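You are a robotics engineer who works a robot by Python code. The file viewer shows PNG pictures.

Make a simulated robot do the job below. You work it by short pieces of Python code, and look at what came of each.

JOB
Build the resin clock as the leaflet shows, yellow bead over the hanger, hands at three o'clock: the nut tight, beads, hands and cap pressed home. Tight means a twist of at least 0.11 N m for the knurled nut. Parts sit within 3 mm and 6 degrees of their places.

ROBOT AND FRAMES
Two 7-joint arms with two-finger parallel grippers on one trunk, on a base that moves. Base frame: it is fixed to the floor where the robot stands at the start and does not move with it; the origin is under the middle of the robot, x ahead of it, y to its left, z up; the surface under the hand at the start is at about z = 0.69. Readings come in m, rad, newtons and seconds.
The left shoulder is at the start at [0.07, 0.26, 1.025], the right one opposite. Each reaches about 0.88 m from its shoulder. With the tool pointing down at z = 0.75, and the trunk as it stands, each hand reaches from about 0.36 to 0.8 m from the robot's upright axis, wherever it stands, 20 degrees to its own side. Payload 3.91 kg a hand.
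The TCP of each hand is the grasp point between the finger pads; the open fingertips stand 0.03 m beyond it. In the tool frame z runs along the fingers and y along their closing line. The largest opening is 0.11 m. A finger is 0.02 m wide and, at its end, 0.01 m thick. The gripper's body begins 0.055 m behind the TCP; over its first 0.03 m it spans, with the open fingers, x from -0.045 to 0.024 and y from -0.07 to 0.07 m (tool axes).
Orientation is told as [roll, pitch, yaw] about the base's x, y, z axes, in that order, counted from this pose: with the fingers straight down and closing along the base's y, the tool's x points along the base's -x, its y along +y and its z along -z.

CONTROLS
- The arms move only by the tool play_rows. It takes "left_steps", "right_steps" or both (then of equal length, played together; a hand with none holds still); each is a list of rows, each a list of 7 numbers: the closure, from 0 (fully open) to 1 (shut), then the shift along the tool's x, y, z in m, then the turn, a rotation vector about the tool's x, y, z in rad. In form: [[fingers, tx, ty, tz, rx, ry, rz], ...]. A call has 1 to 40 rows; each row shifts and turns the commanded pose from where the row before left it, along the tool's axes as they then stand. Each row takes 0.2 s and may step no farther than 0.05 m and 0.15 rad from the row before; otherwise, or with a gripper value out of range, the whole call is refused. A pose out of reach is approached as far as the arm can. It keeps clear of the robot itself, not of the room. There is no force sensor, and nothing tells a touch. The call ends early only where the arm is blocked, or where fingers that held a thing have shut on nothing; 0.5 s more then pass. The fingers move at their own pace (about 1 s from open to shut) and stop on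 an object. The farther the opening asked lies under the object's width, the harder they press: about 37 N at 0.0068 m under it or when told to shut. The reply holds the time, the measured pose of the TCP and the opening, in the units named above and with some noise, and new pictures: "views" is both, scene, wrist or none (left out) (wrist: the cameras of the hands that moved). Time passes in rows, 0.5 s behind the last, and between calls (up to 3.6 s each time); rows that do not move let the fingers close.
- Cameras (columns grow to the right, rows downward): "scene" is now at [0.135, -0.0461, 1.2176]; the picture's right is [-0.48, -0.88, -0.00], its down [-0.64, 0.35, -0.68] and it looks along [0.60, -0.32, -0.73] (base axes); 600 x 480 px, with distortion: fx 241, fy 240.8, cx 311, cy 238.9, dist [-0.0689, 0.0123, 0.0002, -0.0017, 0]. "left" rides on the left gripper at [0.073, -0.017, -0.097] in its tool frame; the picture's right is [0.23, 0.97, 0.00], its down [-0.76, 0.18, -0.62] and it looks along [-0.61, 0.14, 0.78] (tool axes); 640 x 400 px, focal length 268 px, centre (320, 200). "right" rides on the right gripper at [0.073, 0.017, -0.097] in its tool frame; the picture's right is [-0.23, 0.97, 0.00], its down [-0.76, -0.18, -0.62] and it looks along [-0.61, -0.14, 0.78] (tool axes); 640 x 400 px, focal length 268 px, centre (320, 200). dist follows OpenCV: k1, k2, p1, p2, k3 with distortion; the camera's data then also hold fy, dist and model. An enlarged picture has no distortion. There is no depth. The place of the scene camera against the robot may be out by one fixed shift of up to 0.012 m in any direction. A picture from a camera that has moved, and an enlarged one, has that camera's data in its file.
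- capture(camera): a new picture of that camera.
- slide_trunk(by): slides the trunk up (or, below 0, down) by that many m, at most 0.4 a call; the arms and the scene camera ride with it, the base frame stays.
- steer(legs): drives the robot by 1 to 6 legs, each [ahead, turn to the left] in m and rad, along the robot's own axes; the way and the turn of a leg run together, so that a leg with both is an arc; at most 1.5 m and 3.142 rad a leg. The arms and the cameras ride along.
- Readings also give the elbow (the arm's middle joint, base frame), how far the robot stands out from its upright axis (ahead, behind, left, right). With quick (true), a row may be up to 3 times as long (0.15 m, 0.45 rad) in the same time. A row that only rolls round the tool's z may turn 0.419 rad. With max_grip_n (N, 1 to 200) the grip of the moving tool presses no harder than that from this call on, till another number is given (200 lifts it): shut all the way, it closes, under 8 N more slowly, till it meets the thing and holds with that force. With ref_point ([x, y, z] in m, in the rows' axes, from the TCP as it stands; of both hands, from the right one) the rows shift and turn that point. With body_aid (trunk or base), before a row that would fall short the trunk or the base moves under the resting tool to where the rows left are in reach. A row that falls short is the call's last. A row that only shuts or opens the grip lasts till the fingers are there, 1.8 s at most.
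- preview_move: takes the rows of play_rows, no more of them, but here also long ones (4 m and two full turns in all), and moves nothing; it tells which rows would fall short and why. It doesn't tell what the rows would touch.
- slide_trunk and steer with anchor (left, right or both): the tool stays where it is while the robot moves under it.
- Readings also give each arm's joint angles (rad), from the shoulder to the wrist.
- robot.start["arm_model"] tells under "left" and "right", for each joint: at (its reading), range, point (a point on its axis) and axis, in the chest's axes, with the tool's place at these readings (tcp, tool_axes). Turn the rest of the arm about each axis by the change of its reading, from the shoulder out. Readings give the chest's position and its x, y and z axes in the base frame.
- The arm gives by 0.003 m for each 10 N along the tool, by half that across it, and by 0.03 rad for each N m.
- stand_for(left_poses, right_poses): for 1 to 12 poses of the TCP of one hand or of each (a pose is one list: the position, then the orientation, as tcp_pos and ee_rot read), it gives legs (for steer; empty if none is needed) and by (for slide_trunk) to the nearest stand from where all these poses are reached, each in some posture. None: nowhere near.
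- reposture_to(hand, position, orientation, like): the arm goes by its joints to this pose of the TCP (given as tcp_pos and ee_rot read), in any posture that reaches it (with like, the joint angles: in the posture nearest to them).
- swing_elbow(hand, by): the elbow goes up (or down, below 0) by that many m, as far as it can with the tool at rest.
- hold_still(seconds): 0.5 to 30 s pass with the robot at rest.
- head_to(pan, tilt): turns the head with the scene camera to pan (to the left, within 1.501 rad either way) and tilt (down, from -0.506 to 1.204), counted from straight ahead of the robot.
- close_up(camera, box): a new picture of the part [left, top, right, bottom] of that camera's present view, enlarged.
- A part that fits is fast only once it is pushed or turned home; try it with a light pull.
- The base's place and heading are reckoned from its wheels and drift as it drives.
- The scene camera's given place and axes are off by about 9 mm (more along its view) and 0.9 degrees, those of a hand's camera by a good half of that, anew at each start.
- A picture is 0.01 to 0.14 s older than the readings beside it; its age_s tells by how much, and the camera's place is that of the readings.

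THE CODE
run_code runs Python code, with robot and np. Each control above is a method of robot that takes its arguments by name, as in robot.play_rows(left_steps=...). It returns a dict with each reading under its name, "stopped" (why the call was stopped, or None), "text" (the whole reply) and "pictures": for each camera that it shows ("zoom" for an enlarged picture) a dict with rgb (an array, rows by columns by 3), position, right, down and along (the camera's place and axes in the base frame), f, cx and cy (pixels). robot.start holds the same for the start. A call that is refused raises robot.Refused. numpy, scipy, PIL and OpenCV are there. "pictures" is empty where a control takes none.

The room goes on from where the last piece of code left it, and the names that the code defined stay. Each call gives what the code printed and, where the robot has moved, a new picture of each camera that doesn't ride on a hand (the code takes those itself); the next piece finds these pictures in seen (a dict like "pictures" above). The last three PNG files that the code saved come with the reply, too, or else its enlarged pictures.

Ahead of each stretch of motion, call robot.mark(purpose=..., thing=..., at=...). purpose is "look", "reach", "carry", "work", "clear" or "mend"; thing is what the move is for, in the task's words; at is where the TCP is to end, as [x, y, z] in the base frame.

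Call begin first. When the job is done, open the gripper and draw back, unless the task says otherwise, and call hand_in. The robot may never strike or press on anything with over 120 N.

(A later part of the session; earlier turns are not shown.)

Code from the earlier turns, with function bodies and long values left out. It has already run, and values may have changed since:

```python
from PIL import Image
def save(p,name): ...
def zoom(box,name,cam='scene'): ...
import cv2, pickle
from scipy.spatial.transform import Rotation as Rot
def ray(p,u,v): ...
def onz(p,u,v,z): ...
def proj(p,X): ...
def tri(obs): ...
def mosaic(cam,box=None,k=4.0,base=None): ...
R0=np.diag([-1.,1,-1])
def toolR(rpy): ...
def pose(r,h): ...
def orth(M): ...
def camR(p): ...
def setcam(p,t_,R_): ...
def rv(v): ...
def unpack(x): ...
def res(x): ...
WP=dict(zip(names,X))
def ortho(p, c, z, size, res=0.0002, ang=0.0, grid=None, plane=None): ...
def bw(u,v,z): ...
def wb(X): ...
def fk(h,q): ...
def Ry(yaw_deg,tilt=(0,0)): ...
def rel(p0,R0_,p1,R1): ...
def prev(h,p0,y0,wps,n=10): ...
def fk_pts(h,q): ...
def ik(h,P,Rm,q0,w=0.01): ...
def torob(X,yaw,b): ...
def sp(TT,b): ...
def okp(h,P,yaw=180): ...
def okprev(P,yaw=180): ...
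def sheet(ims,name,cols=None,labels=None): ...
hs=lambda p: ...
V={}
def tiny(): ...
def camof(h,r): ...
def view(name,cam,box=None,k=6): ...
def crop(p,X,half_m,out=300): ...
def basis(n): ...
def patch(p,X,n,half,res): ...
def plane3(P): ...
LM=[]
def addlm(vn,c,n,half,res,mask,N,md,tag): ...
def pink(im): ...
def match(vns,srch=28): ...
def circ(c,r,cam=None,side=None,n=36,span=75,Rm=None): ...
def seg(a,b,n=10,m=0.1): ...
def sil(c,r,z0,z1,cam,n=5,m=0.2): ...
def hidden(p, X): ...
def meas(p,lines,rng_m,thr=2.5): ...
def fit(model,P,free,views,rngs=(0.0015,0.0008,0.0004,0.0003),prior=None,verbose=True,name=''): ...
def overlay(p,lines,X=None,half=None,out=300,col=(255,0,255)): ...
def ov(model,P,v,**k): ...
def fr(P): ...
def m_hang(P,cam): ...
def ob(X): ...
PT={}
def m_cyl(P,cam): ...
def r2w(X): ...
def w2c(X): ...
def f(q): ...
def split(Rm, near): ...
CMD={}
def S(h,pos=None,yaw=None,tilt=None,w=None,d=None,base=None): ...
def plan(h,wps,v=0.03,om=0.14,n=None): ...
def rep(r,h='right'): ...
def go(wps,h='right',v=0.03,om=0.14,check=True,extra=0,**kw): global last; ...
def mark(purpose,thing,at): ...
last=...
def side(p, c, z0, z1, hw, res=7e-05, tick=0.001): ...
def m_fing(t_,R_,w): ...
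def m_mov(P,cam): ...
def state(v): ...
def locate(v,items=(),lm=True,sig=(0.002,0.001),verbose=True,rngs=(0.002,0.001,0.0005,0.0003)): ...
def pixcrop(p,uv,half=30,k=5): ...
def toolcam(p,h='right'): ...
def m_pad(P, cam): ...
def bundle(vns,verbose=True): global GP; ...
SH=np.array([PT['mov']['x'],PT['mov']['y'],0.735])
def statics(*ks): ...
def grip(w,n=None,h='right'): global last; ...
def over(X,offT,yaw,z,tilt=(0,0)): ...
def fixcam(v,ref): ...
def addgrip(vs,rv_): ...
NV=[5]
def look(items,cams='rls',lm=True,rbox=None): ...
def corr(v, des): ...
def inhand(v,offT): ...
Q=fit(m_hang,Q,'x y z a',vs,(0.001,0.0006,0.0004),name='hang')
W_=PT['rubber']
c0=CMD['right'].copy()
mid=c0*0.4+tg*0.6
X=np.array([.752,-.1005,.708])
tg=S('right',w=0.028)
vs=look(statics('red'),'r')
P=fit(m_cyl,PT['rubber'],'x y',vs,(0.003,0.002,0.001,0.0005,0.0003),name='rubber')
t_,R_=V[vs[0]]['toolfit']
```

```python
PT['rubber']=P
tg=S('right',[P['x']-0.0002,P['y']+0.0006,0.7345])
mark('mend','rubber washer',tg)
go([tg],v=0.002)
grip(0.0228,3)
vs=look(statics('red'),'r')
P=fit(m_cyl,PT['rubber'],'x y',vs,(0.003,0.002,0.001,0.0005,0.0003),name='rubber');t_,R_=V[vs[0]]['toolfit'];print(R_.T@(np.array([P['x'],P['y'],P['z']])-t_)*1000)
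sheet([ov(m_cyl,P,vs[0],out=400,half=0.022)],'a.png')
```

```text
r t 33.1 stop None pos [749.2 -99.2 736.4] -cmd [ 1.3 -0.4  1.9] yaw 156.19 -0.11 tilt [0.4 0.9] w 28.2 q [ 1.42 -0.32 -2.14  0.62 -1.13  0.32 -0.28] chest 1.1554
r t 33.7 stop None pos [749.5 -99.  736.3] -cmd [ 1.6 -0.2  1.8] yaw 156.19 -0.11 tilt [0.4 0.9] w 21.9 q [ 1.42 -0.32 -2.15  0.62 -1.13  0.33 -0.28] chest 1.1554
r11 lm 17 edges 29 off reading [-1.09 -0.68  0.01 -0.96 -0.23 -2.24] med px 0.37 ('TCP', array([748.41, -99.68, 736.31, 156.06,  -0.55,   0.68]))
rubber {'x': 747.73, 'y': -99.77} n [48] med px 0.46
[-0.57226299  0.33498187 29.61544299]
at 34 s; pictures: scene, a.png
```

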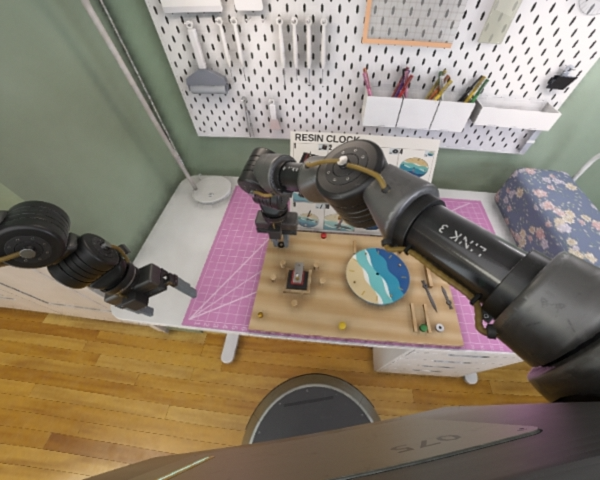

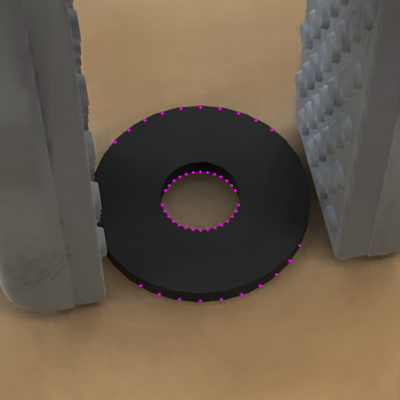

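```python
t_,R_=V[vs[0]]['toolfit'];wT=R_.T@(np.array([P['x'],P['y'],P['z']])-t_)
mark('carry','rubber washer',[SH[0],SH[1],0.755])
go([S('right',d=[-0.001,0,0.012])],v=0.004)
def quick(box=[270,90,430,190],name='a.png'):
    p=robot.close_up(camera='right',box=box)['pictures']['zoom'];Image.fromarray(p['rgb'][::-1,::-1]).save(name)
quick([250,110,410,210])
```

```text
r t 35.0 stop None pos [747.7 -98.  746.6] -cmd [0.8 0.8 0.1] yaw 156.25 -0.05 tilt [0.4 0.9] w 22.0 q [ 1.44 -0.3  -2.11  0.67 -1.14  0.3  -0.26] chest 1.1554
at 35 s; pictures: scene, a.png
```

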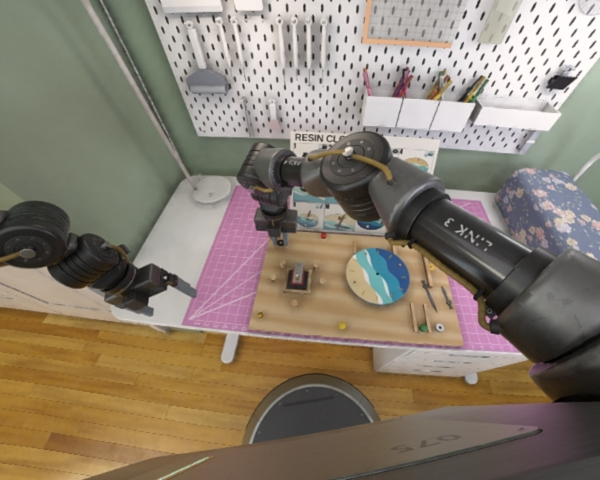

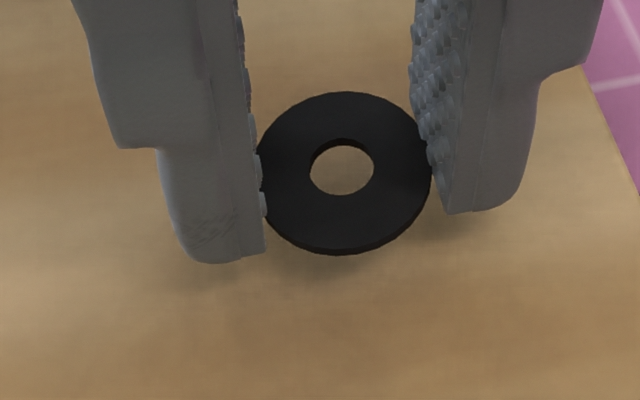

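```python
def m_ring(P,cam):
    Rm=rv([P.get('tx',0),P.get('ty',0),0]);c=np.array([P['x'],P['y'],P['z']]);b=c-Rm[:,2]*P['h']
    L=[circ(c,P['r'],cam,'far',span=85,Rm=Rm,n=60),circ(b,P['r'],cam,'near',span=85,Rm=Rm,n=60)]
    if P.get('tall',1): L.append(circ(c,P['r'],cam,'near',Rm=Rm))
    if P.get('ri'): L+=[circ(c,P['ri'],Rm=Rm)] if P.get('tall',1) else [circ(c,P['ri'],cam,'near',Rm=Rm),circ(b,P['ri'],cam,'far',span=60,Rm=Rm)]
    return L
def held(P,offT,vs,free='x y z tx ty',model=None,rngs=(0.0015,0.0008,0.0005,0.0003),prior=None):
    X=inhand(vs[0],offT);Q=dict(P);Q.update(x=X[0],y=X[1],z=X[2]);Q.setdefault('tx',0);Q.setdefault('ty',0)
    Q=fit(model or m_ring,Q,free,vs,rngs,prior=prior,name='held');t_,R_=V[vs[0]]['toolfit'];o=R_.T@(np.array([Q['x'],Q['y'],Q['z']])-t_);print('in tool',(o*1000).round(2));return Q,o
vs=look(statics('red'),'r')
Q,o=held(PT['rubber'],wT,vs)
if np.linalg.norm(o-wT)<0.0015:
    tg=over(SH,wT,156.3,0.7905);tg[:3]-=[0.0004,-0.0001,0.001]
    c0=CMD['right'].copy();mid=c0*0.55+tg*0.45;mid[2]=0.785
    go([mid,S('right',d=[0.008,0.001,0.004],base=tg),tg],v=[0.018,0.018,0.004])
    vs=look(statics('cap','yellow'),'rs');Q,o=held(PT['rubber'],wT,vs);print((np.array([Q['x'],Q['y']])-SH[:2])*1000,(state(vs[0])-CMD['right'])[:3]*1000)
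    sheet([overlay(v,m_ring(Q,V[v]['position'])+m_mov(PT['mov'],V[v]['position'])[:8],X=SH+[0,0,0.018],half=0.022,out=400) for v in vs],'a.png')
```

```text
r12 lm 16 edges 52 off reading [-0.16 -0.94  0.67 -0.79 -0.38 -2.85] med px 0.42 ('TCP', array([747.54, -98.94, 747.27, 156.08,  -0.39,   0.54]))
held {'x': 748.24, 'y': -99.47, 'z': 719.62, 'tx': 4.43, 'ty': -1.31} n [62] med px 0.19
in tool [ 0.87  0.18 27.65]
at 35 s; pictures: 980_zoom.png, 981_zoom.png, 982_zoom.png
```

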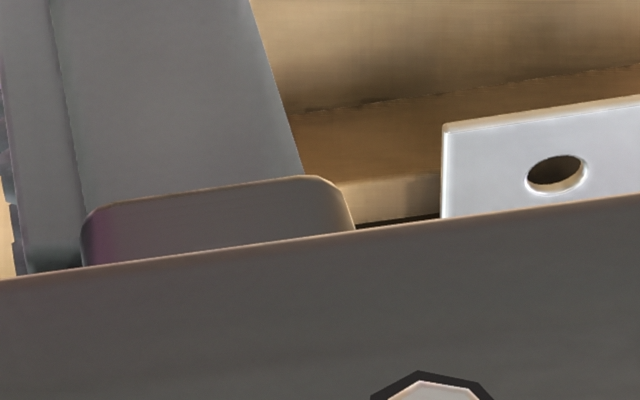

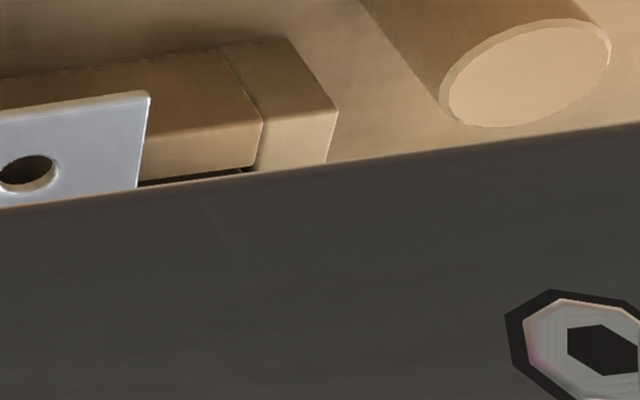

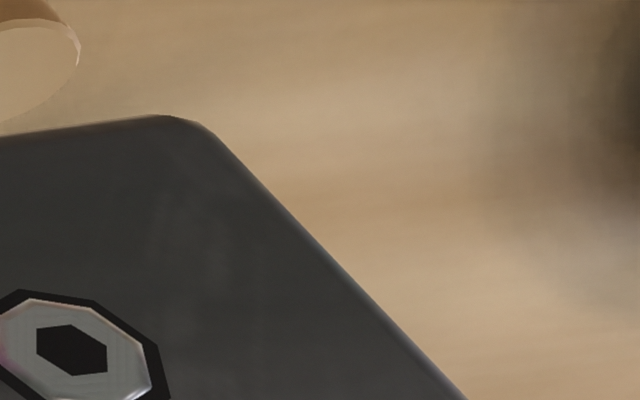

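```python
tg=over(SH,wT,156.3,0.7905);tg[:3]-=[0.0004,-0.0001,0.0]
c0=CMD['right'].copy();mid=c0*0.55+tg*0.45;mid[2]=0.785
go([mid,S('right',d=[0.008,0.001,0.004],base=tg),tg],v=[0.018,0.018,0.004])
vs=look(statics('cap','yellow'),'rs');Q,o=held(PT['rubber'],wT,vs,'x y z tx ty r ri');print((np.array([Q['x'],Q['y']])-SH[:2])*1000,(state(vs[0])-CMD['right'])[:3]*1000)
sheet([overlay(v,m_ring(Q,V[v]['position'])+m_mov(PT['mov'],V[v]['position'])[:8],X=SH+[0,0,0.018],half=0.022,out=400) for v in vs],'a.png')
```

```text
r t 37.7 stop None pos [ 612.8 -110.7  793.2] -cmd [1.4 0.3 2.7] yaw 156.19 -0.11 tilt [0.4 0.9] w 22.0 q [ 1.57 -0.   -1.93  1.64 -1.21 -0.03  0.3 ] chest 1.1551
r13 lm 36 edges 351 off reading [-1.19  0.63 -0.59 -2.13 -0.56 -0.76] med px 0.54 ('TCP', array([ 611.61, -110.07,  792.61,  156.14,   -1.72,    0.36]))
s13 lm 123 edges 313 off reading [ 0.06 -0.28 -1.39  0.35 -0.21  0.41] med px 0.17 
held {'x': 612.06, 'y': -110.45, 'z': 764.38, 'tx': 4.46, 'ty': -1.08, 'r': 12.0, 'ri': 4.27} n [62, 23] med px 0.11
in tool [ 0.55  0.11 28.23]
[0.87982468 0.75000516] [0.17015173 0.94928762 2.10752259]
at 38 s; pictures: scene, a.png
```

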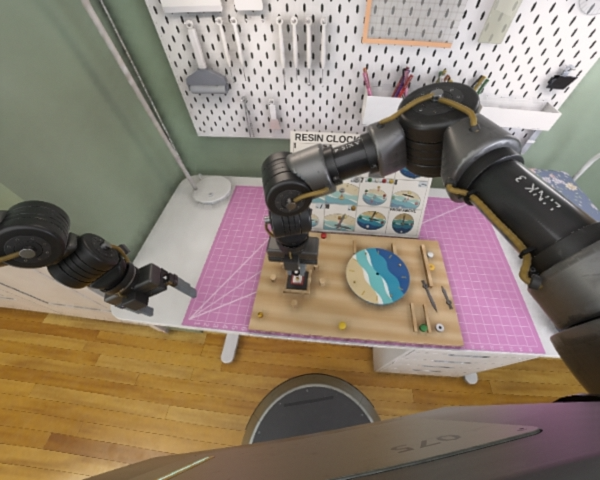

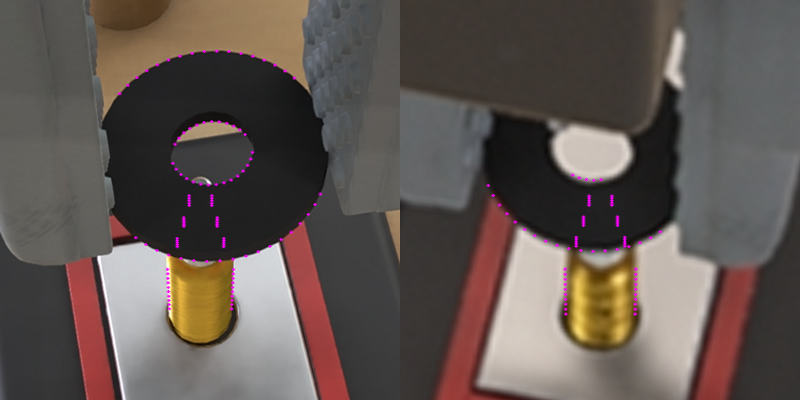

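```python
wT=o+[0,0,0.001];tlW=-np.array([Q['tx'],Q['ty']])+state(vs[0])[4:6]
ERR=np.array([0.00035,0,0.0011,-0.15,0,0,0])
def put(X,offT,yaw,tilt=(0,0)): return S('right',np.array(X,float)-Ry(yaw,tilt)@offT,yaw,tilt)
tg=put([SH[0],SH[1],0.743],wT,156.15,tlW)-ERR
go([S('right',d=[0,0,0.011],base=tg),S('right',d=[0,0,0.003],base=tg),tg],v=[0.004,0.004,0.002])
vs=look(statics('cap','yellow'),'rs');Q,o=held(PT['rubber'],wT-[0,0,.001],vs,'x y z tx ty',prior={'z':0.0001});print((np.array([Q['x'],Q['y']])-SH[:2])*1000,(state(vs[0])-CMD['right'])[:3]*1000)
sheet([overlay(v,m_ring(Q,V[v]['position'])+m_mov(PT['mov'],V[v]['position'])[:8],X=SH+[0,0,0.01],half=0.018,out=400) for v in vs],'a.png')
```

```text
r t 39.2 stop None pos [ 612.4 -109.5  771.5] -cmd [ 1.5 -1.   0.5] yaw 156.27 -0.03 tilt [-75.6  16.8] w 22.0 q [ 1.58 -0.09 -2.04  1.57 -1.18  0.02  0.32] chest 1.1556
r14 lm 22 edges 348 off reading [-0.75  0.45  1.2  -3.36 -1.77 -1.95] med px 0.62 ('TCP', array([ 611.65, -109.05,  772.7 ,  156.15,  -78.93,   15.22]))
s14 lm 122 edges 254 off reading [-0.04 -0.32 -0.84  0.37 -0.29  0.47] med px 0.16 
held {'x': 611.66, 'y': -111.59, 'z': 744.53, 'tx': 0.33, 'ty': 0.33} n [61, 17] med px 0.27
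in tool [ 0.53  0.11 28.28]
[ 0.47901481 -0.39544596] [ 0.71904453 -0.50178014  1.68631138]
at 39 s; pictures: scene, a.png
```

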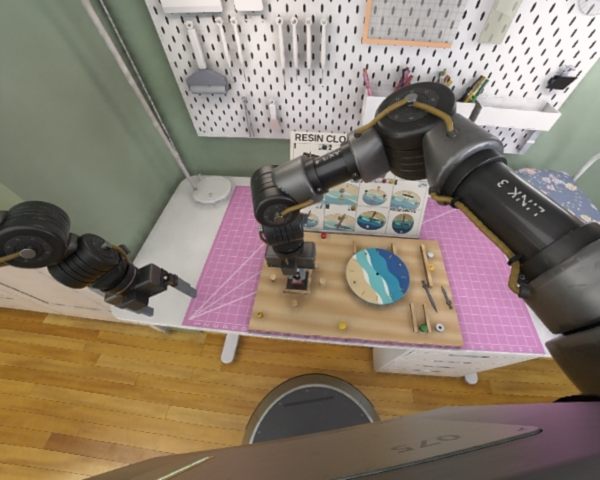

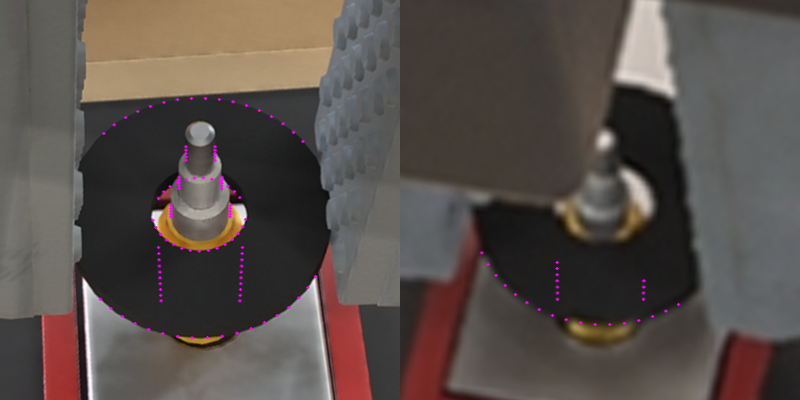

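```python
tg=S('right',d=[-0.0005,0.0003,-0.009])
go([S('right',d=[-0.0005,0.0003,-0.002]),tg],v=[0.001,0.002])
vs=look(statics('cap','yellow'),'rs');Q,o=held(PT['rubber'],wT-[0,0,.001],vs,'x y z tx ty',prior={'z':0.0003});print((np.array([Q['x'],Q['y']])-SH[:2])*1000,(state(vs[0])-CMD['right'])[:3]*1000)
sheet([overlay(v,m_ring(Q,V[v]['position'])+m_mov(PT['mov'],V[v]['position'])[:8],X=SH+[0,0,0.003],half=0.018,out=400) for v in vs],'a.png')
```

```text
r t 40.7 stop None pos [ 611.6 -107.5  762.5] -cmd [1.2 0.7 0.5] yaw 156.27 -0.03 tilt [-75.6  16.8] w 22.0 q [ 1.56 -0.1  -2.05  1.55 -1.17  0.    0.31] chest 1.1556
r15 lm 22 edges 332 off reading [-1.11 -0.4   0.61 -3.48 -1.93 -2.03] med px 0.72 ('TCP', array([ 610.49, -107.9 ,  763.11,  156.15,  -79.06,   15.07]))
s15 lm 121 edges 231 off reading [-0.01 -0.28 -0.89  0.3  -0.31  0.47] med px 0.13 
held {'x': 610.48, 'y': -110.41, 'z': 734.88, 'tx': 0.22, 'ty': 0.64} n [53, 14] med px 0.22
in tool [ 0.49  0.08 28.34]
[-0.70549285  0.78695615] [0.05255629 0.35180197 1.10016889]
at 41 s; pictures: scene, a.png
```

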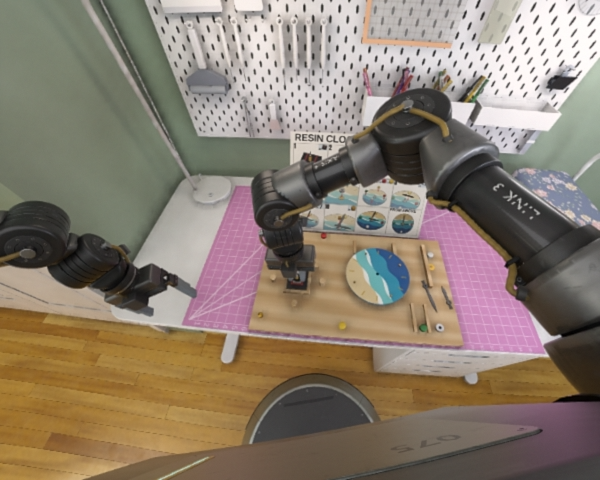

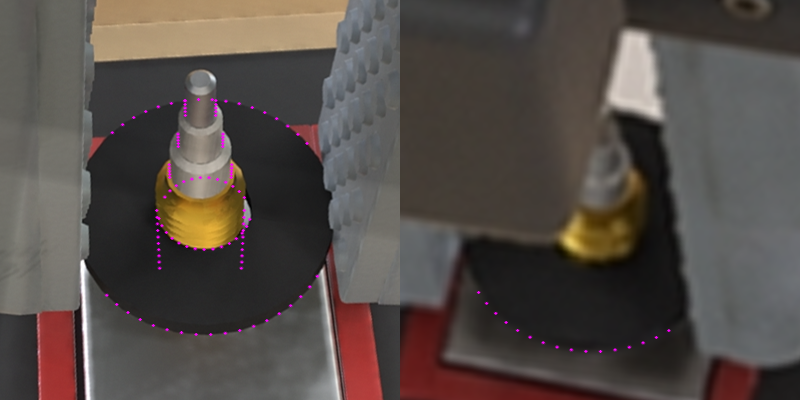

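```python
tg=S('right',d=[0.0003,-0.0003,0]);tg[2]=0.7552
go([tg],v=0.0025)
mark('clear','rubber washer',tg)
grip(0.032)
vs=look(statics('cap','yellow'),'rls')
Q=dict(PT['rubber']);Q.update(x=SH[0],y=SH[1],z=0.7262,tx=0,ty=0);Q=fit(m_ring,Q,'x y z tx ty',vs,name='rubber')
M=fit(m_mov,PT['mov'],'x y a',vs,(0.001,0.0005,0.0003),name='mov')
sheet([crop(V[v],SH-[0,0,0.003],0.025,400) for v in vs],'a.png')
```

```text
r t 41.8 stop None pos [ 611.9 -108.9  757.3] -cmd [ 1.2 -0.4  2.1] yaw 156.27 -0.03 tilt [-75.6  16.8] w 22.0 q [ 1.55 -0.1  -2.06  1.54 -1.16 -0.    0.3 ] chest 1.1556
r t 42.4 stop None pos [ 612.2 -108.8  757.1] -cmd [ 1.5 -0.3  1.9] yaw 156.27 -0.03 tilt [-75.6  16.8] w 32.5 q [ 1.55 -0.1  -2.06  1.54 -1.16 -0.    0.3 ] chest 1.1556
r16 lm 20 edges 356 off reading [-0.9  -0.14 -0.79 -3.74 -2.09 -1.84] med px 0.78 ('TCP', array([ 611.3 , -108.94,  756.31,  156.16,  -79.32,   14.9 ]))
l16 lm 10 edges 231 off reading [-0.36 -0.08 -0.22  0.26  1.72 -0.98] med px 0.23 
s16 lm 122 edges 218 off reading [-0.04 -0.25 -0.88  0.29 -0.34  0.47] med px 0.14 
rubber {'x': 611.25, 'y': -111.59, 'z': 726.35, 'tx': 0.35, 'ty': 0.44} n [76, 9, 18] med px 0.33
mov {'x': 611.57, 'y': -111.45, 'a': -23.45} n [89, 29, 17] med px 0.56
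at 42 s; pictures: scene, a.png
```

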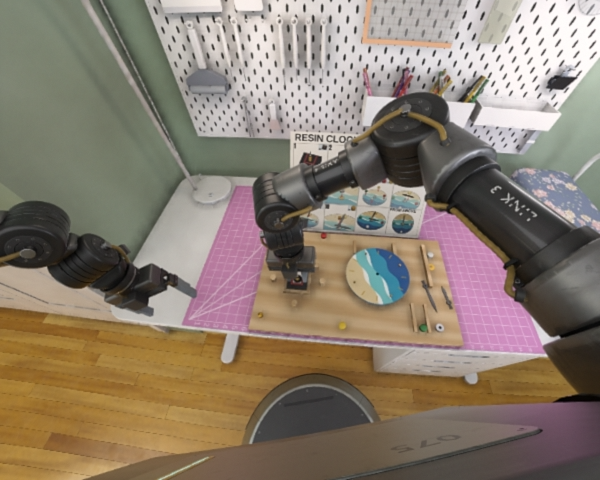

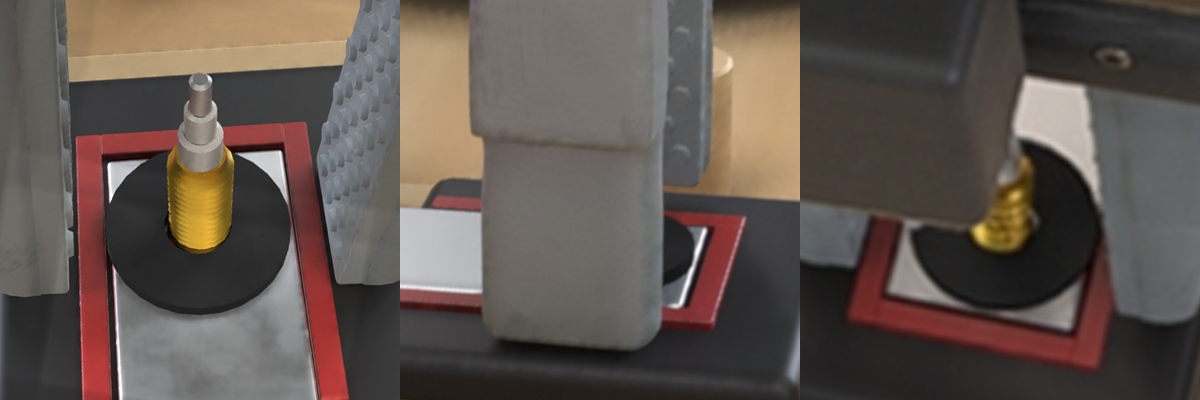

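```python
def m_dial(P,cam):
    F,Rm=fr(P);L=[circ(F(0,0),P['r'],cam,'far',n=90,span=85,Rm=Rm),circ(F(0,0,-P['h']),P['r'],cam,'near',n=90,span=45,Rm=Rm),circ(F(0,0),P['ri'],Rm=Rm,n=24)]
    for k in range(12):
        c,s=np.cos(k*np.pi/6),np.sin(k*np.pi/6)
        if k%3:
            for e in (1,-1): L.append(seg(F(c*P['t0']-s*e*P['tw'],s*P['t0']+c*e*P['tw']),F(c*P['t1']-s*e*P['tw'],s*P['t1']+c*e*P['tw']),6))
            for t in (P['t0'],P['t1']): L.append(seg(F(c*t-s*P['tw'],s*t+c*P['tw']),F(c*t+s*P['tw'],s*t-c*P['tw']),2,0.35))
        else:
            cl_=Rm.T@(cam-F(0,0));pc=[c*P['pr'],s*P['pr']]
            L+=[F(0,0)+l@Rm.T for l in sil(pc,P['rp'],0,P['hp'],cl_,4)+[circ([*pc,0],P['rp'],cl_,'near',n=16),circ([*pc,P['hp']],P['rp'],cl_,'far',n=16)]]
    return L
P_=np.array([l['X'] for l in LM if l['tag']=='dial' and l.get('ok',0)>=3]);c_,n_=plane3(P_)
X=ob(WP['hole']);X[2]=c_[2]-((X-c_)[:2]@n_[:2])/n_[2]
D=dict(x=X[0],y=X[1],z=X[2],a=np.radians(91.2),tx=-n_[1],ty=n_[0],r=.088,h=.006,ri=.0044,t0=.065,t1=.079,tw=.0012,pr=.071,rp=.0025,hp=.005)
vd=['s0','r0','l0','s1','r1','l1','l2']
D=fit(m_dial,D,'x y a r ri t0 t1 pr',vd,(0.003,0.002,0.001),verbose=False)
D=fit(m_dial,D,'x y z a tx ty r h ri t0 t1 tw pr rp hp',vd,(0.0012,0.0008,0.0005,0.0003),name='dial');PT['dial']=D
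F,Rm=fr(D)
sheet([ov(m_dial,D,'l1',out=500,half=0.1),ov(m_dial,D,'l2',X=F(D['pr'],0,0.002),half=0.012,out=500),ov(m_dial,D,'r1',X=F(0,D['pr'],0.002),half=0.008,out=500)],'a.png')
```

```text
dial {'x': 553.64, 'y': -327.18, 'z': 722.04, 'a': 91.17, 'tx': -2.63, 'ty': 1.13, 'r': 87.67, 'h': 6.44, 'ri': 4.24, 't0': 65.01, 't1': 79.24, 'tw': 1.2, 'pr': 70.93, 'rp': 2.39, 'hp': 5.35} n [296, 202, 211, 295, 181, 280, 155] med px 0.15
at 42 s; pictures: a.png
```

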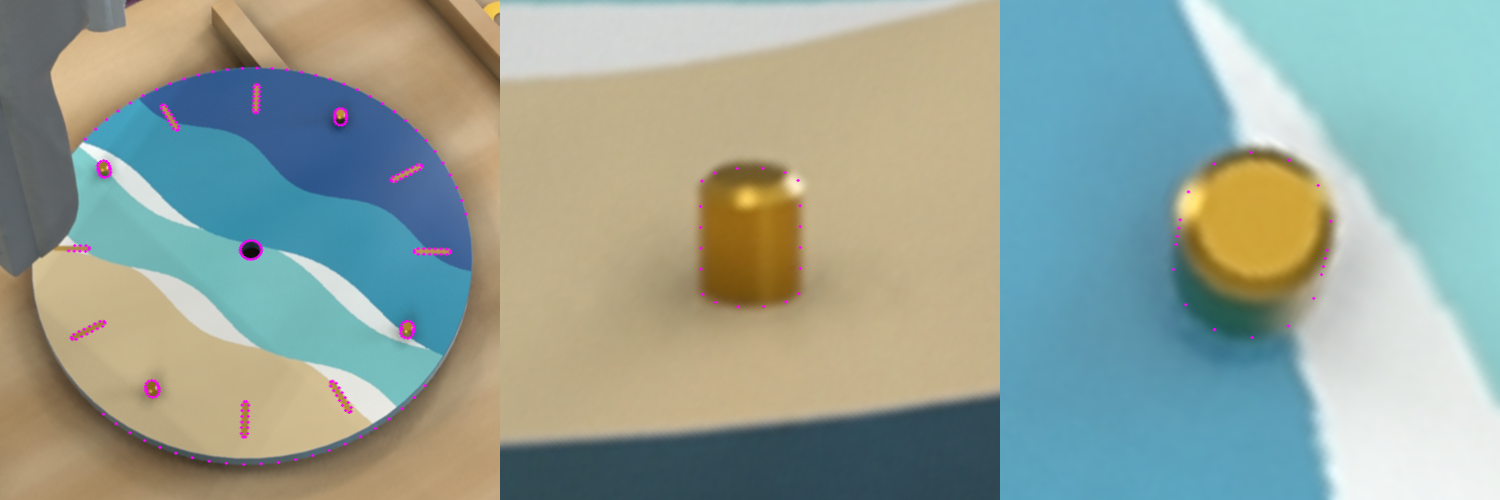

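```python
F,Rm=fr(D);dm=(D['pr']/np.sqrt(2)+0.003)/np.sqrt(2)
yD=np.degrees(D['a'])+135;tlD=np.array([D['tx'],D['ty']])
gD=S('right',F(-dm,dm,0.0306),yD,tlD,0.11)
hv=S('right',F(-dm,dm,0.0306+0.0085),base=gD)-ERR
up=S('right',d=[0,0,0.034],tilt=CMD['right'][4:6]*0.8,w=0.05);mid=(up+hv)/2;mid[2]=0.80
mark('reach','dial',gD)
go([up,mid,S('right',d=[0.002,0.004,0.012],base=hv),hv],v=[0.014,0.035,0.028,0.005])
vs=look([(m_dial,D)]+statics('yellow','green','nut','white'),'r')
t_,R_=V[vs[0]]['toolfit']
for k in ((0,D['pr']),(-D['pr'],0),(0,0)): print(R_.T@(F(*k)-t_)*1000)
print((state(vs[0])-CMD['right'])*1000)
sheet([cv2.resize(V[vs[0]]['rgb'],None,fx=.25,fy=.25,interpolation=cv2.INTER_AREA)[::-1,::-1]],'a.png')
```

```text
r t 46.4 stop None pos [ 517.9 -363.7  763.5] -cmd [ 0.6 -0.   1. ] yaw 226.52 0.2 tilt [-45.1  20.7] w 109.0 q [ 1.62  0.63 -2.19  2.07 -1.07 -0.23 -1.19] chest 1.1536
r17 lm 10 edges 237 off reading [-0.95 -0.06 -0.62  1.88  1.72 -0.85] med px 0.6 ('TCP', array([ 516.95, -363.76,  762.88,  226.48,  -43.21,   22.5 ]))
[  3.76178157 -49.54506931  38.58856403]
[ 3.2156839  50.76562863 38.195873  ]
[53.64446599  0.88333345 38.39294883]
[ -0.32296914  -0.08200403   0.41033321 156.68176831   2.72225578   2.81519415   0.        ]
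at 46 s; pictures: scene, a.png
```

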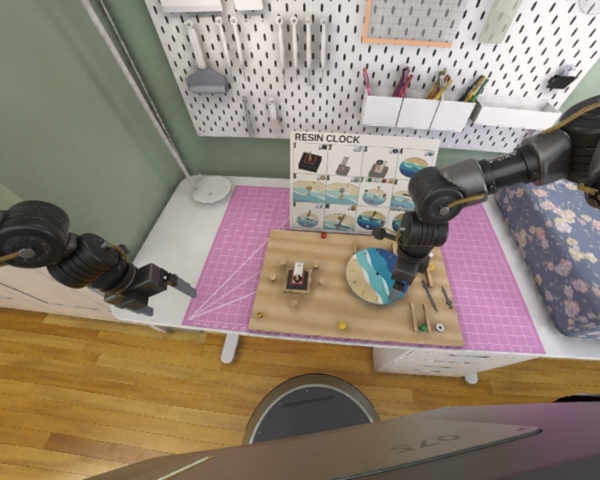

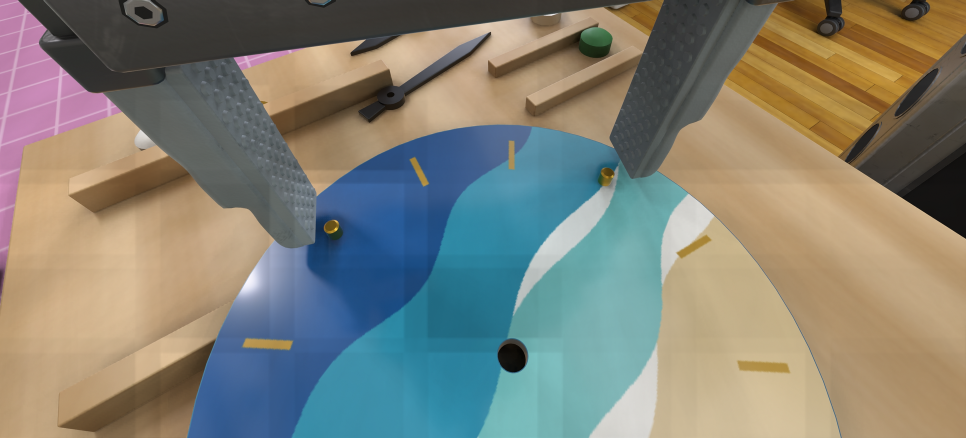

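```python
tg=S('right',d=R_@[0,0.0006,0.0087],yaw=CMD['right'][3]-0.25)
go([S('right',d=R_@[0,0.0006,0.002],yaw=tg[3]),tg],v=[0.002,0.002])
vs=look([(m_dial,D)]+statics('green','nut'),'r')
t_,R_=V[vs[0]]['toolfit']
zz=[R_.T@(F(*k)-t_)*1000 for k in ((0,D['pr']),(-D['pr'],0),(0,0))];print(zz)
if max(zz[0][2],zz[1][2])<31.3:
    grip(0.0,200)
    vs=look([(m_dial,D)],'r');t_,R_=V[vs[0]]['toolfit']
    print([R_.T@(F(*k)-t_)*1000 for k in ((0,D['pr']),(-D['pr'],0),(0,0))])
sheet([crop(V[vs[0]],F(*k),0.02,400) for k in ((0,D['pr']),(-D['pr'],0))],'a.png')
```

```text
r t 47.7 stop None pos [ 518.2 -364.4  754.9] -cmd [0.7 0.1 1.1] yaw 226.06 -0.01 tilt [-43.6  22.5] w 109.0 q [ 1.61  0.63 -2.2   2.06 -1.06 -0.24 -1.19] chest 1.1536
r18 lm 10 edges 217 off reading [-1.14  0.14  0.36  1.15  0.74 -1.63] med px 0.57 ('TCP', array([ 517.06, -364.26,  755.26,  225.97,  -42.36,   23.35]))
[array([  3.24860916, -49.85979806,  31.01549059]), array([ 3.58832597, 50.4512667 , 30.50223666]), array([53.57465646,  0.12588268, 30.7606202 ])]
r t 48.8 stop None pos [ 518.5 -364.5  754.5] -cmd [ 1.  -0.   0.7] yaw 225.84 -0.23 tilt [-46.2  19.8] w 104.5 q [ 1.6   0.63 -2.2   2.06 -1.06 -0.24 -1.19] chest 1.1536
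r19 lm 12 edges 161 off reading [-1.32  0.12  0.35 -0.34  0.59  3.19] med px 0.7 ('TCP', array([ 517.18, -364.38,  754.85,  226.02,  -46.65,   20.29]))
[array([  3.30122073, -50.17866333,  30.34211617]), array([ 3.56222101, 50.13394998, 30.34859735]), array([53.58800561, -0.15285372, 30.29835819])]
at 49 s; pictures: scene, a.png
```

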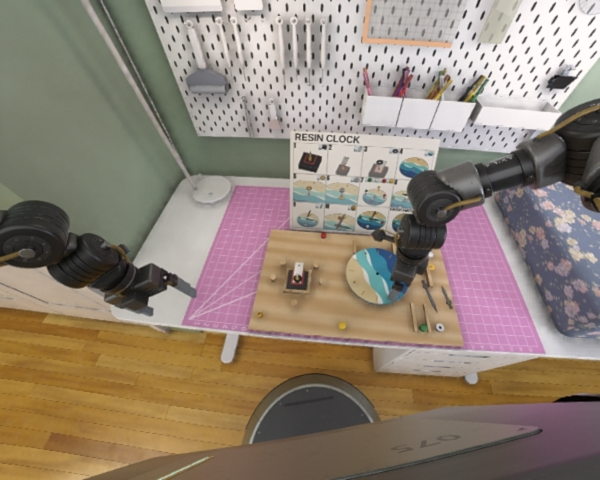

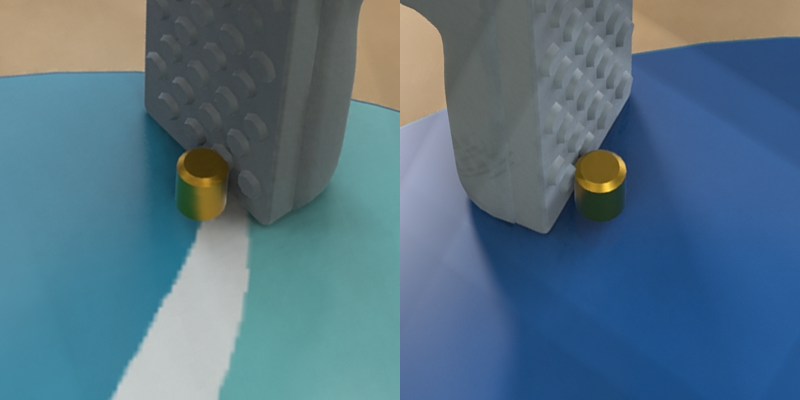

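```python
TAGS={'mat','leaf'}
t_,R_=V[vs[0]]['toolfit'];dT=(R_.T@(F(0,0)-t_),R_.T@Rm)
def dial_from(t_,R_,dT):
    X=t_+R_@dT[0];y,tl=split(R_@dT[1]@R0,0);Q=dict(D);Q.update(x=X[0],y=X[1],z=X[2],a=np.radians(y),tx=tl[0],ty=tl[1]);return Q
def dial_in(vs,dT0):
    t_,R_=V[vs[0]]['toolfit'];Q=fit(m_dial,dial_from(t_,R_,dT0),'x y z a tx ty',vs,(0.004,0.003,0.002,0.001,0.0005,0.0003),name='dial')
    F_,Rm_=fr(Q);d=(R_.T@(F_(0,0)-t_),R_.T@Rm_);print('in tool',(d[0]*1000).round(2),'turned',np.degrees(Rot.from_matrix(d[1]@dT[1].T).as_rotvec()).round(2),'pins',[(R_.T@(F_(*k)-t_)*1000).round(1) for k in ((0,D['pr']),(-D['pr'],0))]);return Q,d
mark('carry','dial',[0.592,-0.061,0.763])
go([S('right',d=[0,0,0.012],tilt=CMD['right'][4:6]*0.7)],v=0.003)
vs=look(statics('green','nut'),'r')
Q,dT1=dial_in(vs,dT)
view('lx','left',[440,90,640,260]);fixcam('lx','l16')
sheet([crop(V['lx'],F(0,0),(0.12,0.06),700)],'a.png')
```

```text
time_s: 50.6
left_tcp_pos: [0.6216, 0.2048, 0.8008]
left_ee_rot: [0.246, -0.047, 3.126]
left_width: 0.1101
left_joint angles: [1.6, 0.969, -2.016, 2.115, -0.976, -0.077, -0.321]
left_elbow: [0.5659, 0.4757, 1.1494]
right_tcp_pos: [0.5191, -0.3638, 0.7661]
right_ee_rot: [0.012, -0.033, -2.341]
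right_width: 0.0743
right_joint angles: [1.628, 0.648, -2.183, 2.084, -1.068, -0.23, -1.19]
right_elbow: [0.4567, -0.5469, 1.1554]
right joints allow a turn about the tool's z of: [4.189, -1.745]
trunk travel left (down, up): [-0.664, 0.276]
robot x, y, heading: [0.1626, -0.0134, -0.187]
stands out: [0.508, 0.284, 0.632, 0.547]
chest position: [0.1631, -0.0141, 1.1536]
chest axes: [[0.9833, -0.1818, -0.0001], [0.1818, 0.9833, 0.0], [0.0001, 0.0, 1.0]]
head pan, tilt: [-0.15, 0.948]
stopped in row 5 (right hand): the held thing left the tool; the commanded pose is now the measured one
r t 50.6 stop stopped in row 5 (right hand): the held thing left the tool; the commanded pose is now the measured one pos [ 519.1 -363.8  766.1] -cmd [1.6 0.7 0.3] yaw 225.88 -0.19 tilt [-32.   14.4] w 74.3 q [ 1.63  0.65 -2.18  2.08 -1.07 -0.23 -1.19] chest 1.1536
r20 lm 6 edges 7 off reading [-0.59 -0.4   0.6  -0.01  0.02  0.32] med px 0.14 ('TCP', array([ 518.51, -364.2 ,  766.7 ,  225.9 ,  -32.05,   14.37]))
dial {'x': 557.5, 'y': -326.45, 'z': 735.34, 'a': 91.32, 'tx': -3.18, 'ty': 0.98} n [50] med px 0.89
in tool [55.25  1.36 29.57] turned [-0.82 -1.13 -0.26] pins [array([  4.7, -48.4,  29.3]), array([ 5.5, 51.9, 27.9])]
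at 51 s; pictures: scene, a.png
```

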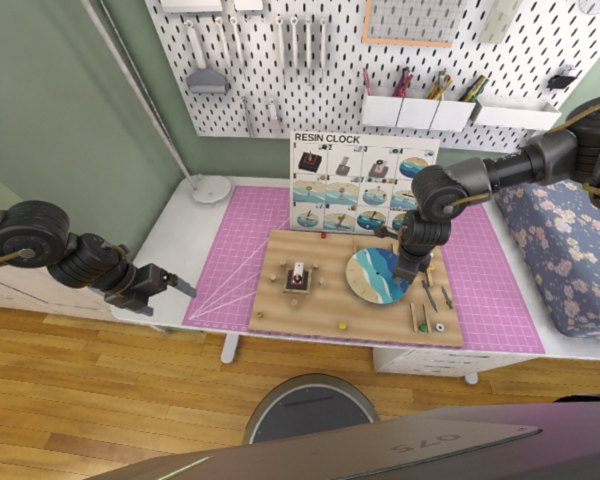

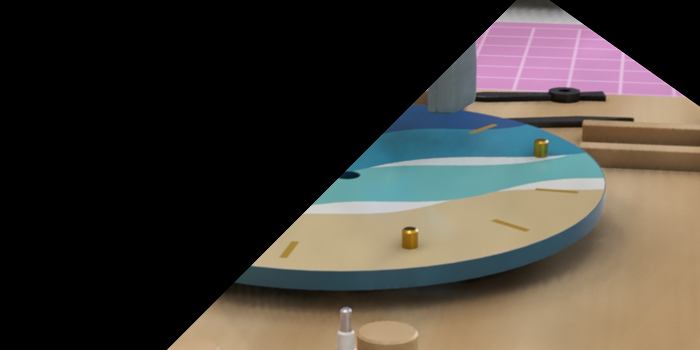

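```python
def resync(h='right'):
    t_,R_=pose(last,h);y,tl=split(R_,CMD[h][3]);CMD[h]=np.r_[t_,y,tl,last[h+'_width']]
resync()
def sview(v,items):
    view(v,'scene',[215,215,495,360]);V[v]=setcam(V[v],V['s2']['position'],camR(V['s2']));V[v]['grip']=V['r%d'%NV[0]]['grip'];locate(v,items)
def lview(v,items,box=[440,50,640,260]):
    view(v,'left',box);V[v]['grip']=V['r%d'%NV[0]]['grip'];V[v]['cam']='scene';locate(v,items,rngs=(0.003,0.002,0.001,0.0005,0.0003))
sview('s20',statics('cap','yellow','red'));lview('l20',statics('cap','yellow'))
D2=fit(m_dial,D,'x y z a tx ty',['s20','l20'],(0.004,0.003,0.002,0.001,0.0005,0.0003),name='dial')
D3=fit(m_dial,D2,'x y z a tx ty',['r20'],(0.003,0.002,0.001,0.0005,0.0003),name='dial')
PT['mov']=fit(m_mov,PT['mov'],'x y a',['s20','l20'],(0.001,0.0005,0.0003),name='mov')
sheet([cv2.resize(V['r20']['rgb'],None,fx=.25,fy=.25,interpolation=cv2.INTER_AREA)[::-1,::-1]],'a.png')
```

```text
s20 lm 108 edges 502 off reading [ 0.02 -0.37 -1.87  0.36 -0.21  0.42] med px 0.2 
l20 lm 10 edges 319 off reading [-0.36 -0.01 -0.15 -0.44  1.8  -0.74] med px 0.24 
dial {'x': 554.72, 'y': -327.7, 'z': 722.12, 'a': 91.33, 'tx': -2.61, 'ty': 1.1} n [233, 145] med px 0.14
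dial {'x': 555.04, 'y': -327.53, 'z': 722.14, 'a': 91.3, 'tx': -2.82, 'ty': 1.23} n [112] med px 0.56
mov {'x': 610.82, 'y': -111.05, 'a': -23.74} n [99, 98] med px 0.26
at 51 s; pictures: a.png
```

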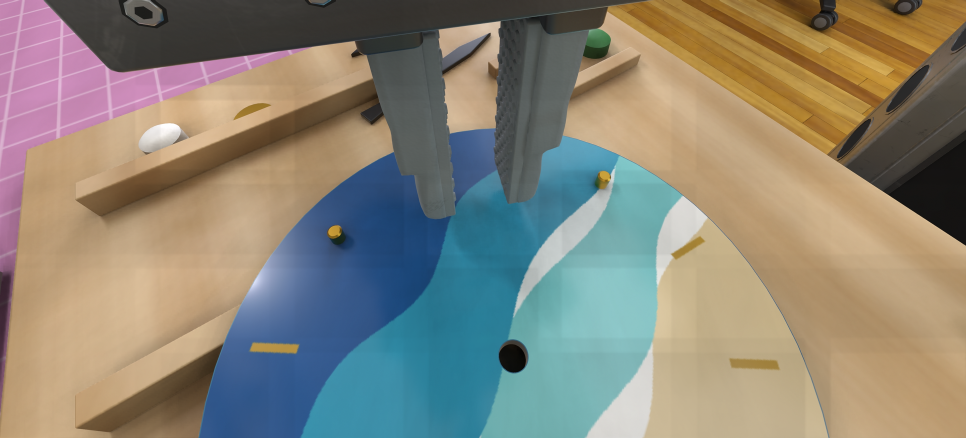

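```python
D=dict(D2);SH=np.array([PT['mov']['x'],PT['mov']['y'],0.735]);F,Rm=fr(D)
th=np.radians(17)
er=Rm@[-1,0,0];ez=Rm[:,2]
ty_=er*np.cos(th)-ez*np.sin(th);tz_=-ez*np.cos(th)-er*np.sin(th);RG=np.stack([np.cross(ty_,tz_),ty_,tz_],1)
edge=F(-(0.0686-0.0054*np.tan(th)),0,0)
pG=edge+ty_*0.0109-tz_*0.0304;y,tl=split(RG,200);gD=np.r_[pG,y,tl,0.031];print(gD)
CMD['right'][6]=0.016
ERD=np.array([-0.0004,0.0001,0.001,0,0,0,0])
hv=S('right',d=[0,0,0.004],base=gD)-ERD
mid=(CMD['right']+hv)/2;mid[2]=0.771;mid[6]=0.031
mark('mend','dial',gD)
go([mid,S('right',d=[0,0,0.013],base=hv),hv],v=[0.015,0.015,0.004])
vs=look([(m_dial,D)]+statics('yellow','green','nut','white'),'r')
t_,R_=V[vs[0]]['toolfit'];print((state(vs[0])-gD)*1000,(state(vs[0])-CMD['right'])*1000)
sheet([cv2.resize(V[vs[0]]['rgb'],None,fx=.25,fy=.25,interpolation=cv2.INTER_AREA)[::-1,::-1]],'a.png')
```

```text
[  0.5572497   -0.41266877   0.75186632 181.15535021   0.25109117   0.02554557   0.031     ]
r t 53.9 stop None pos [ 558.2 -413.7  755.5] -cmd [ 0.6 -0.9  0.6] yaw 181.69 0.54 tilt [255.4  23.7] w 30.1 q [ 1.54  0.86 -2.08  1.79 -0.91  0.08 -0.88] chest 1.1563
r21 lm 3 edges 410 off reading [-0.77  0.65  0.76 -1.64  0.1  -1.16] med px 0.56 ('TCP', array([ 557.43, -413.05,  756.26,  181.62,  253.78,   23.52]))
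[  0.17931609  -0.37769107   4.39762504 468.64742782   2.68779191  -2.02117005   0.        ] [ -0.22068391  -0.27769107   1.39762504 468.64742782   2.68779191  -2.02117005   0.        ]
at 54 s; pictures: scene, a.png
```

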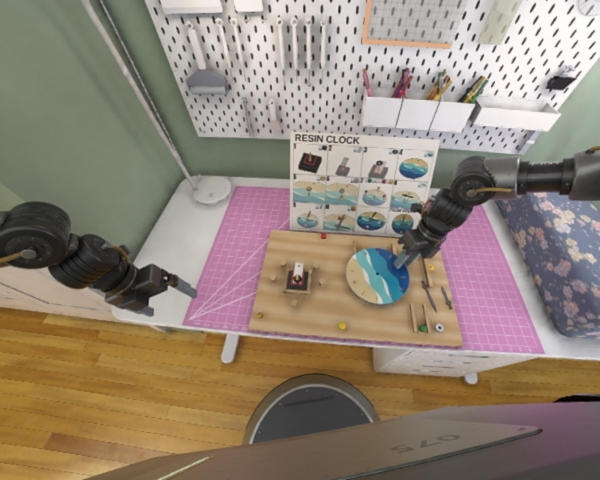

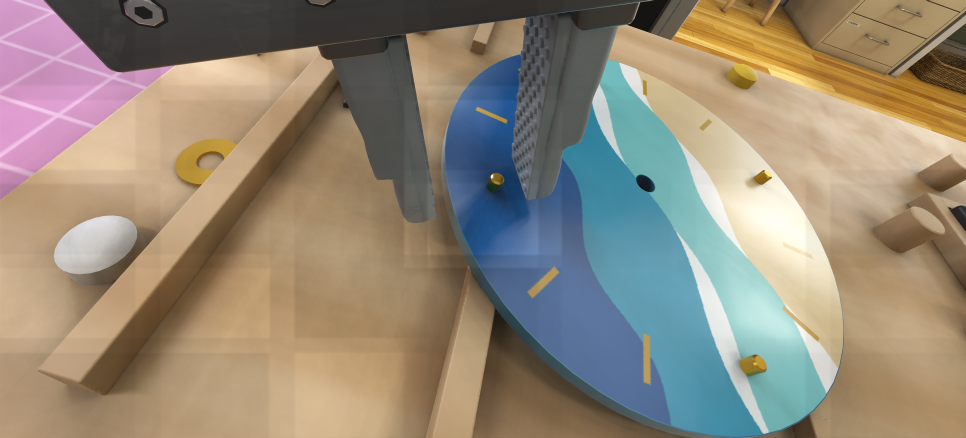

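```python
tg=S('right',d=[-0.0001,0.0003,-0.0046],yaw=CMD['right'][3]-0.3)
go([tg],v=0.002)
grip(0.0,200)
SST=statics('yellow','green','nut','white','red','cap')
vs=look(SST,'rs')
t_,R_=V[vs[0]]['toolfit'];print((state(vs[0])-gD)*1000)
dT=(R_.T@(F(0,0)-t_),R_.T@Rm)
def dial_in(vs,dT0,rngs=(0.004,0.003,0.002,0.001,0.0005,0.0003)):
    t_,R_=V[vs[0]]['toolfit'];Q=fit(m_dial,dial_from(t_,R_,dT0),'x y z a tx ty',vs,rngs,name='dial')
    F_,Rm_=fr(Q);d=(R_.T@(F_(0,0)-t_),R_.T@Rm_);w=last['right_width']
    print('in tool',(d[0]*1000).round(2),'normal',np.degrees(np.arcsin(d[1][:2,2])).round(2),'pin',(R_.T@(F_(-D['pr'],0)-t_)*1000).round(2),'tips over face',[round(float((t_+R_@[0,s*w/2,.0304]-F_(0,0))@Rm_[:,2]*1000),2) for s in(-1,1)]);return Q,d
Q,dT1=dial_in(vs[:1],dT);Q=fit(m_dial,Q,'x y z a tx ty',vs[1:],(0.003,0.002,0.001,0.0005,0.0003),name='scene')
sheet([crop(V[vs[0]],F(-.078,0),0.03,500),ov(m_dial,Q,vs[0],out=500,half=0.09)],'a.png')
```

```text
r t 54.8 stop None pos [ 558.3 -412.7  749.7] -cmd [ 0.8 -0.2 -0.6] yaw 181.07 0.21 tilt [255.7  19.9] w 30.1 q [ 1.53  0.86 -2.08  1.78 -0.9   0.07 -0.88] chest 1.1563
r t 55.6 stop None pos [ 558.4 -413.1  751.9] -cmd [ 0.9 -0.6  1.6] yaw 181.01 0.16 tilt [255.7  19.7] w 21.0 q [ 1.53  0.86 -2.08  1.78 -0.9   0.07 -0.88] chest 1.1563
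r22 lm 0 edges 162 off reading [-1.26  0.23 -0.08  0.6   1.1   1.  ] med px 0.33 ('TCP', array([ 557.14, -412.87,  751.82,  181.06,  256.26,   21.02]))
s22 lm 114 edges 636 off reading [-0.07 -0.28  0.8   0.4  -0.16  0.58] med px 0.17 
[ -0.11433093  -0.20003846  -0.04629433 -94.04109752   5.16701471  -4.52881437 -31.        ]
dial {'x': 553.9, 'y': -327.79, 'z': 722.09, 'a': 91.98, 'tx': -2.62, 'ty': 1.14} n [229] med px 0.47
in tool [ -1.01 -74.79  50.38] normal [  0.27 -17.3 ] pin [-0.03 -7.07 29.29] tips over face [-0.04, -6.28]
scene {'x': 553.8, 'y': -327.43, 'z': 722.6, 'a': 91.98, 'tx': -2.52, 'ty': 1.09} n [271] med px 0.1
at 56 s; pictures: scene, a.png
```

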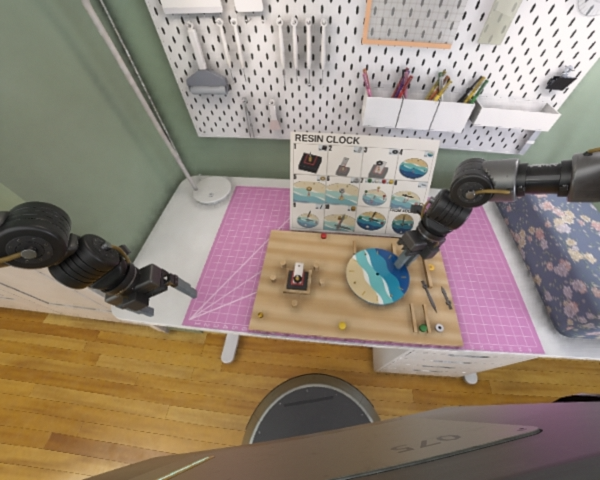

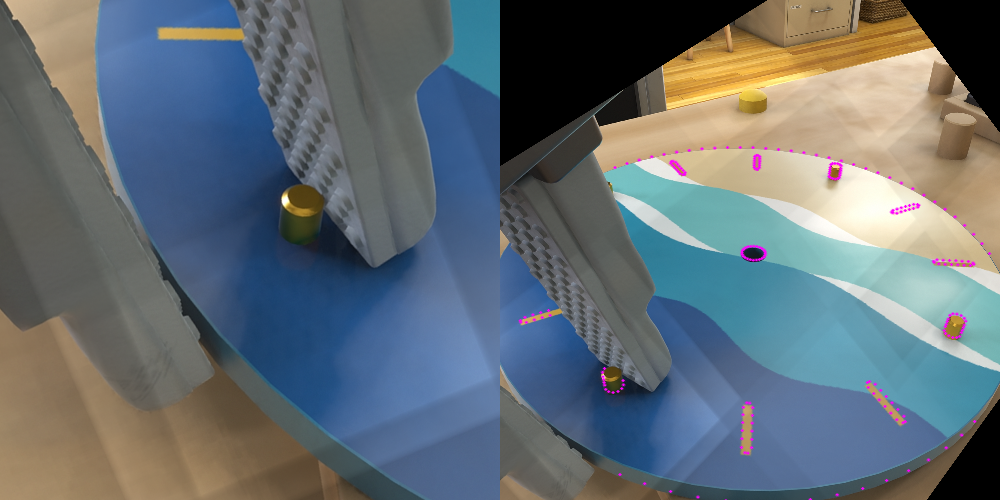

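```python
mark('carry','dial',[0.535,-0.077,0.76])
go([S('right',d=[0,0,0.006])],v=0.002)
vs=look(SST,'rs')
Q,dT2=dial_in(vs[:1],dT1,(0.006,0.004,0.003,0.002,0.001,0.0005,0.0003));Qs=fit(m_dial,Q,'x y z a tx ty',vs[1:],(0.003,0.002,0.001,0.0005,0.0003),name='scene')
sheet([crop(V[vs[0]],fr(Q)[0](-.078,0),0.03,500),ov(m_dial,Q,vs[0],out=500,half=0.09)],'a.png')
```

```text
r t 56.9 stop None pos [ 557.4 -413.4  757.8] -cmd [-0.1 -0.9  1.5] yaw 180.95 0.1 tilt [248.7  20.3] w 21.0 q [ 1.54  0.86 -2.07  1.8  -0.91  0.07 -0.87] chest 1.1563
r23 lm 4 edges 167 off reading [-1.09  0.35 -1.03 -1.51  1.36  1.37] med px 0.31 ('TCP', array([ 556.31, -413.05,  756.77,  181.02,  247.14,   21.96]))
s23 lm 114 edges 641 off reading [ 0.24 -0.73  0.7   0.76  0.11  0.45] med px 0.16 
dial {'x': 553.13, 'y': -328.26, 'z': 726.36, 'a': 91.92, 'tx': -3.09, 'ty': 1.16} n [232] med px 0.52
in tool [ -0.96 -74.8   50.29] normal [  0.22 -17.24] pin [-0.02 -7.06 29.27] tips over face [-0.06, -6.28]
scene {'x': 552.97, 'y': -327.96, 'z': 726.79, 'a': 91.91, 'tx': -2.98, 'ty': 1.12} n [271] med px 0.1
at 57 s; pictures: scene, a.png
```

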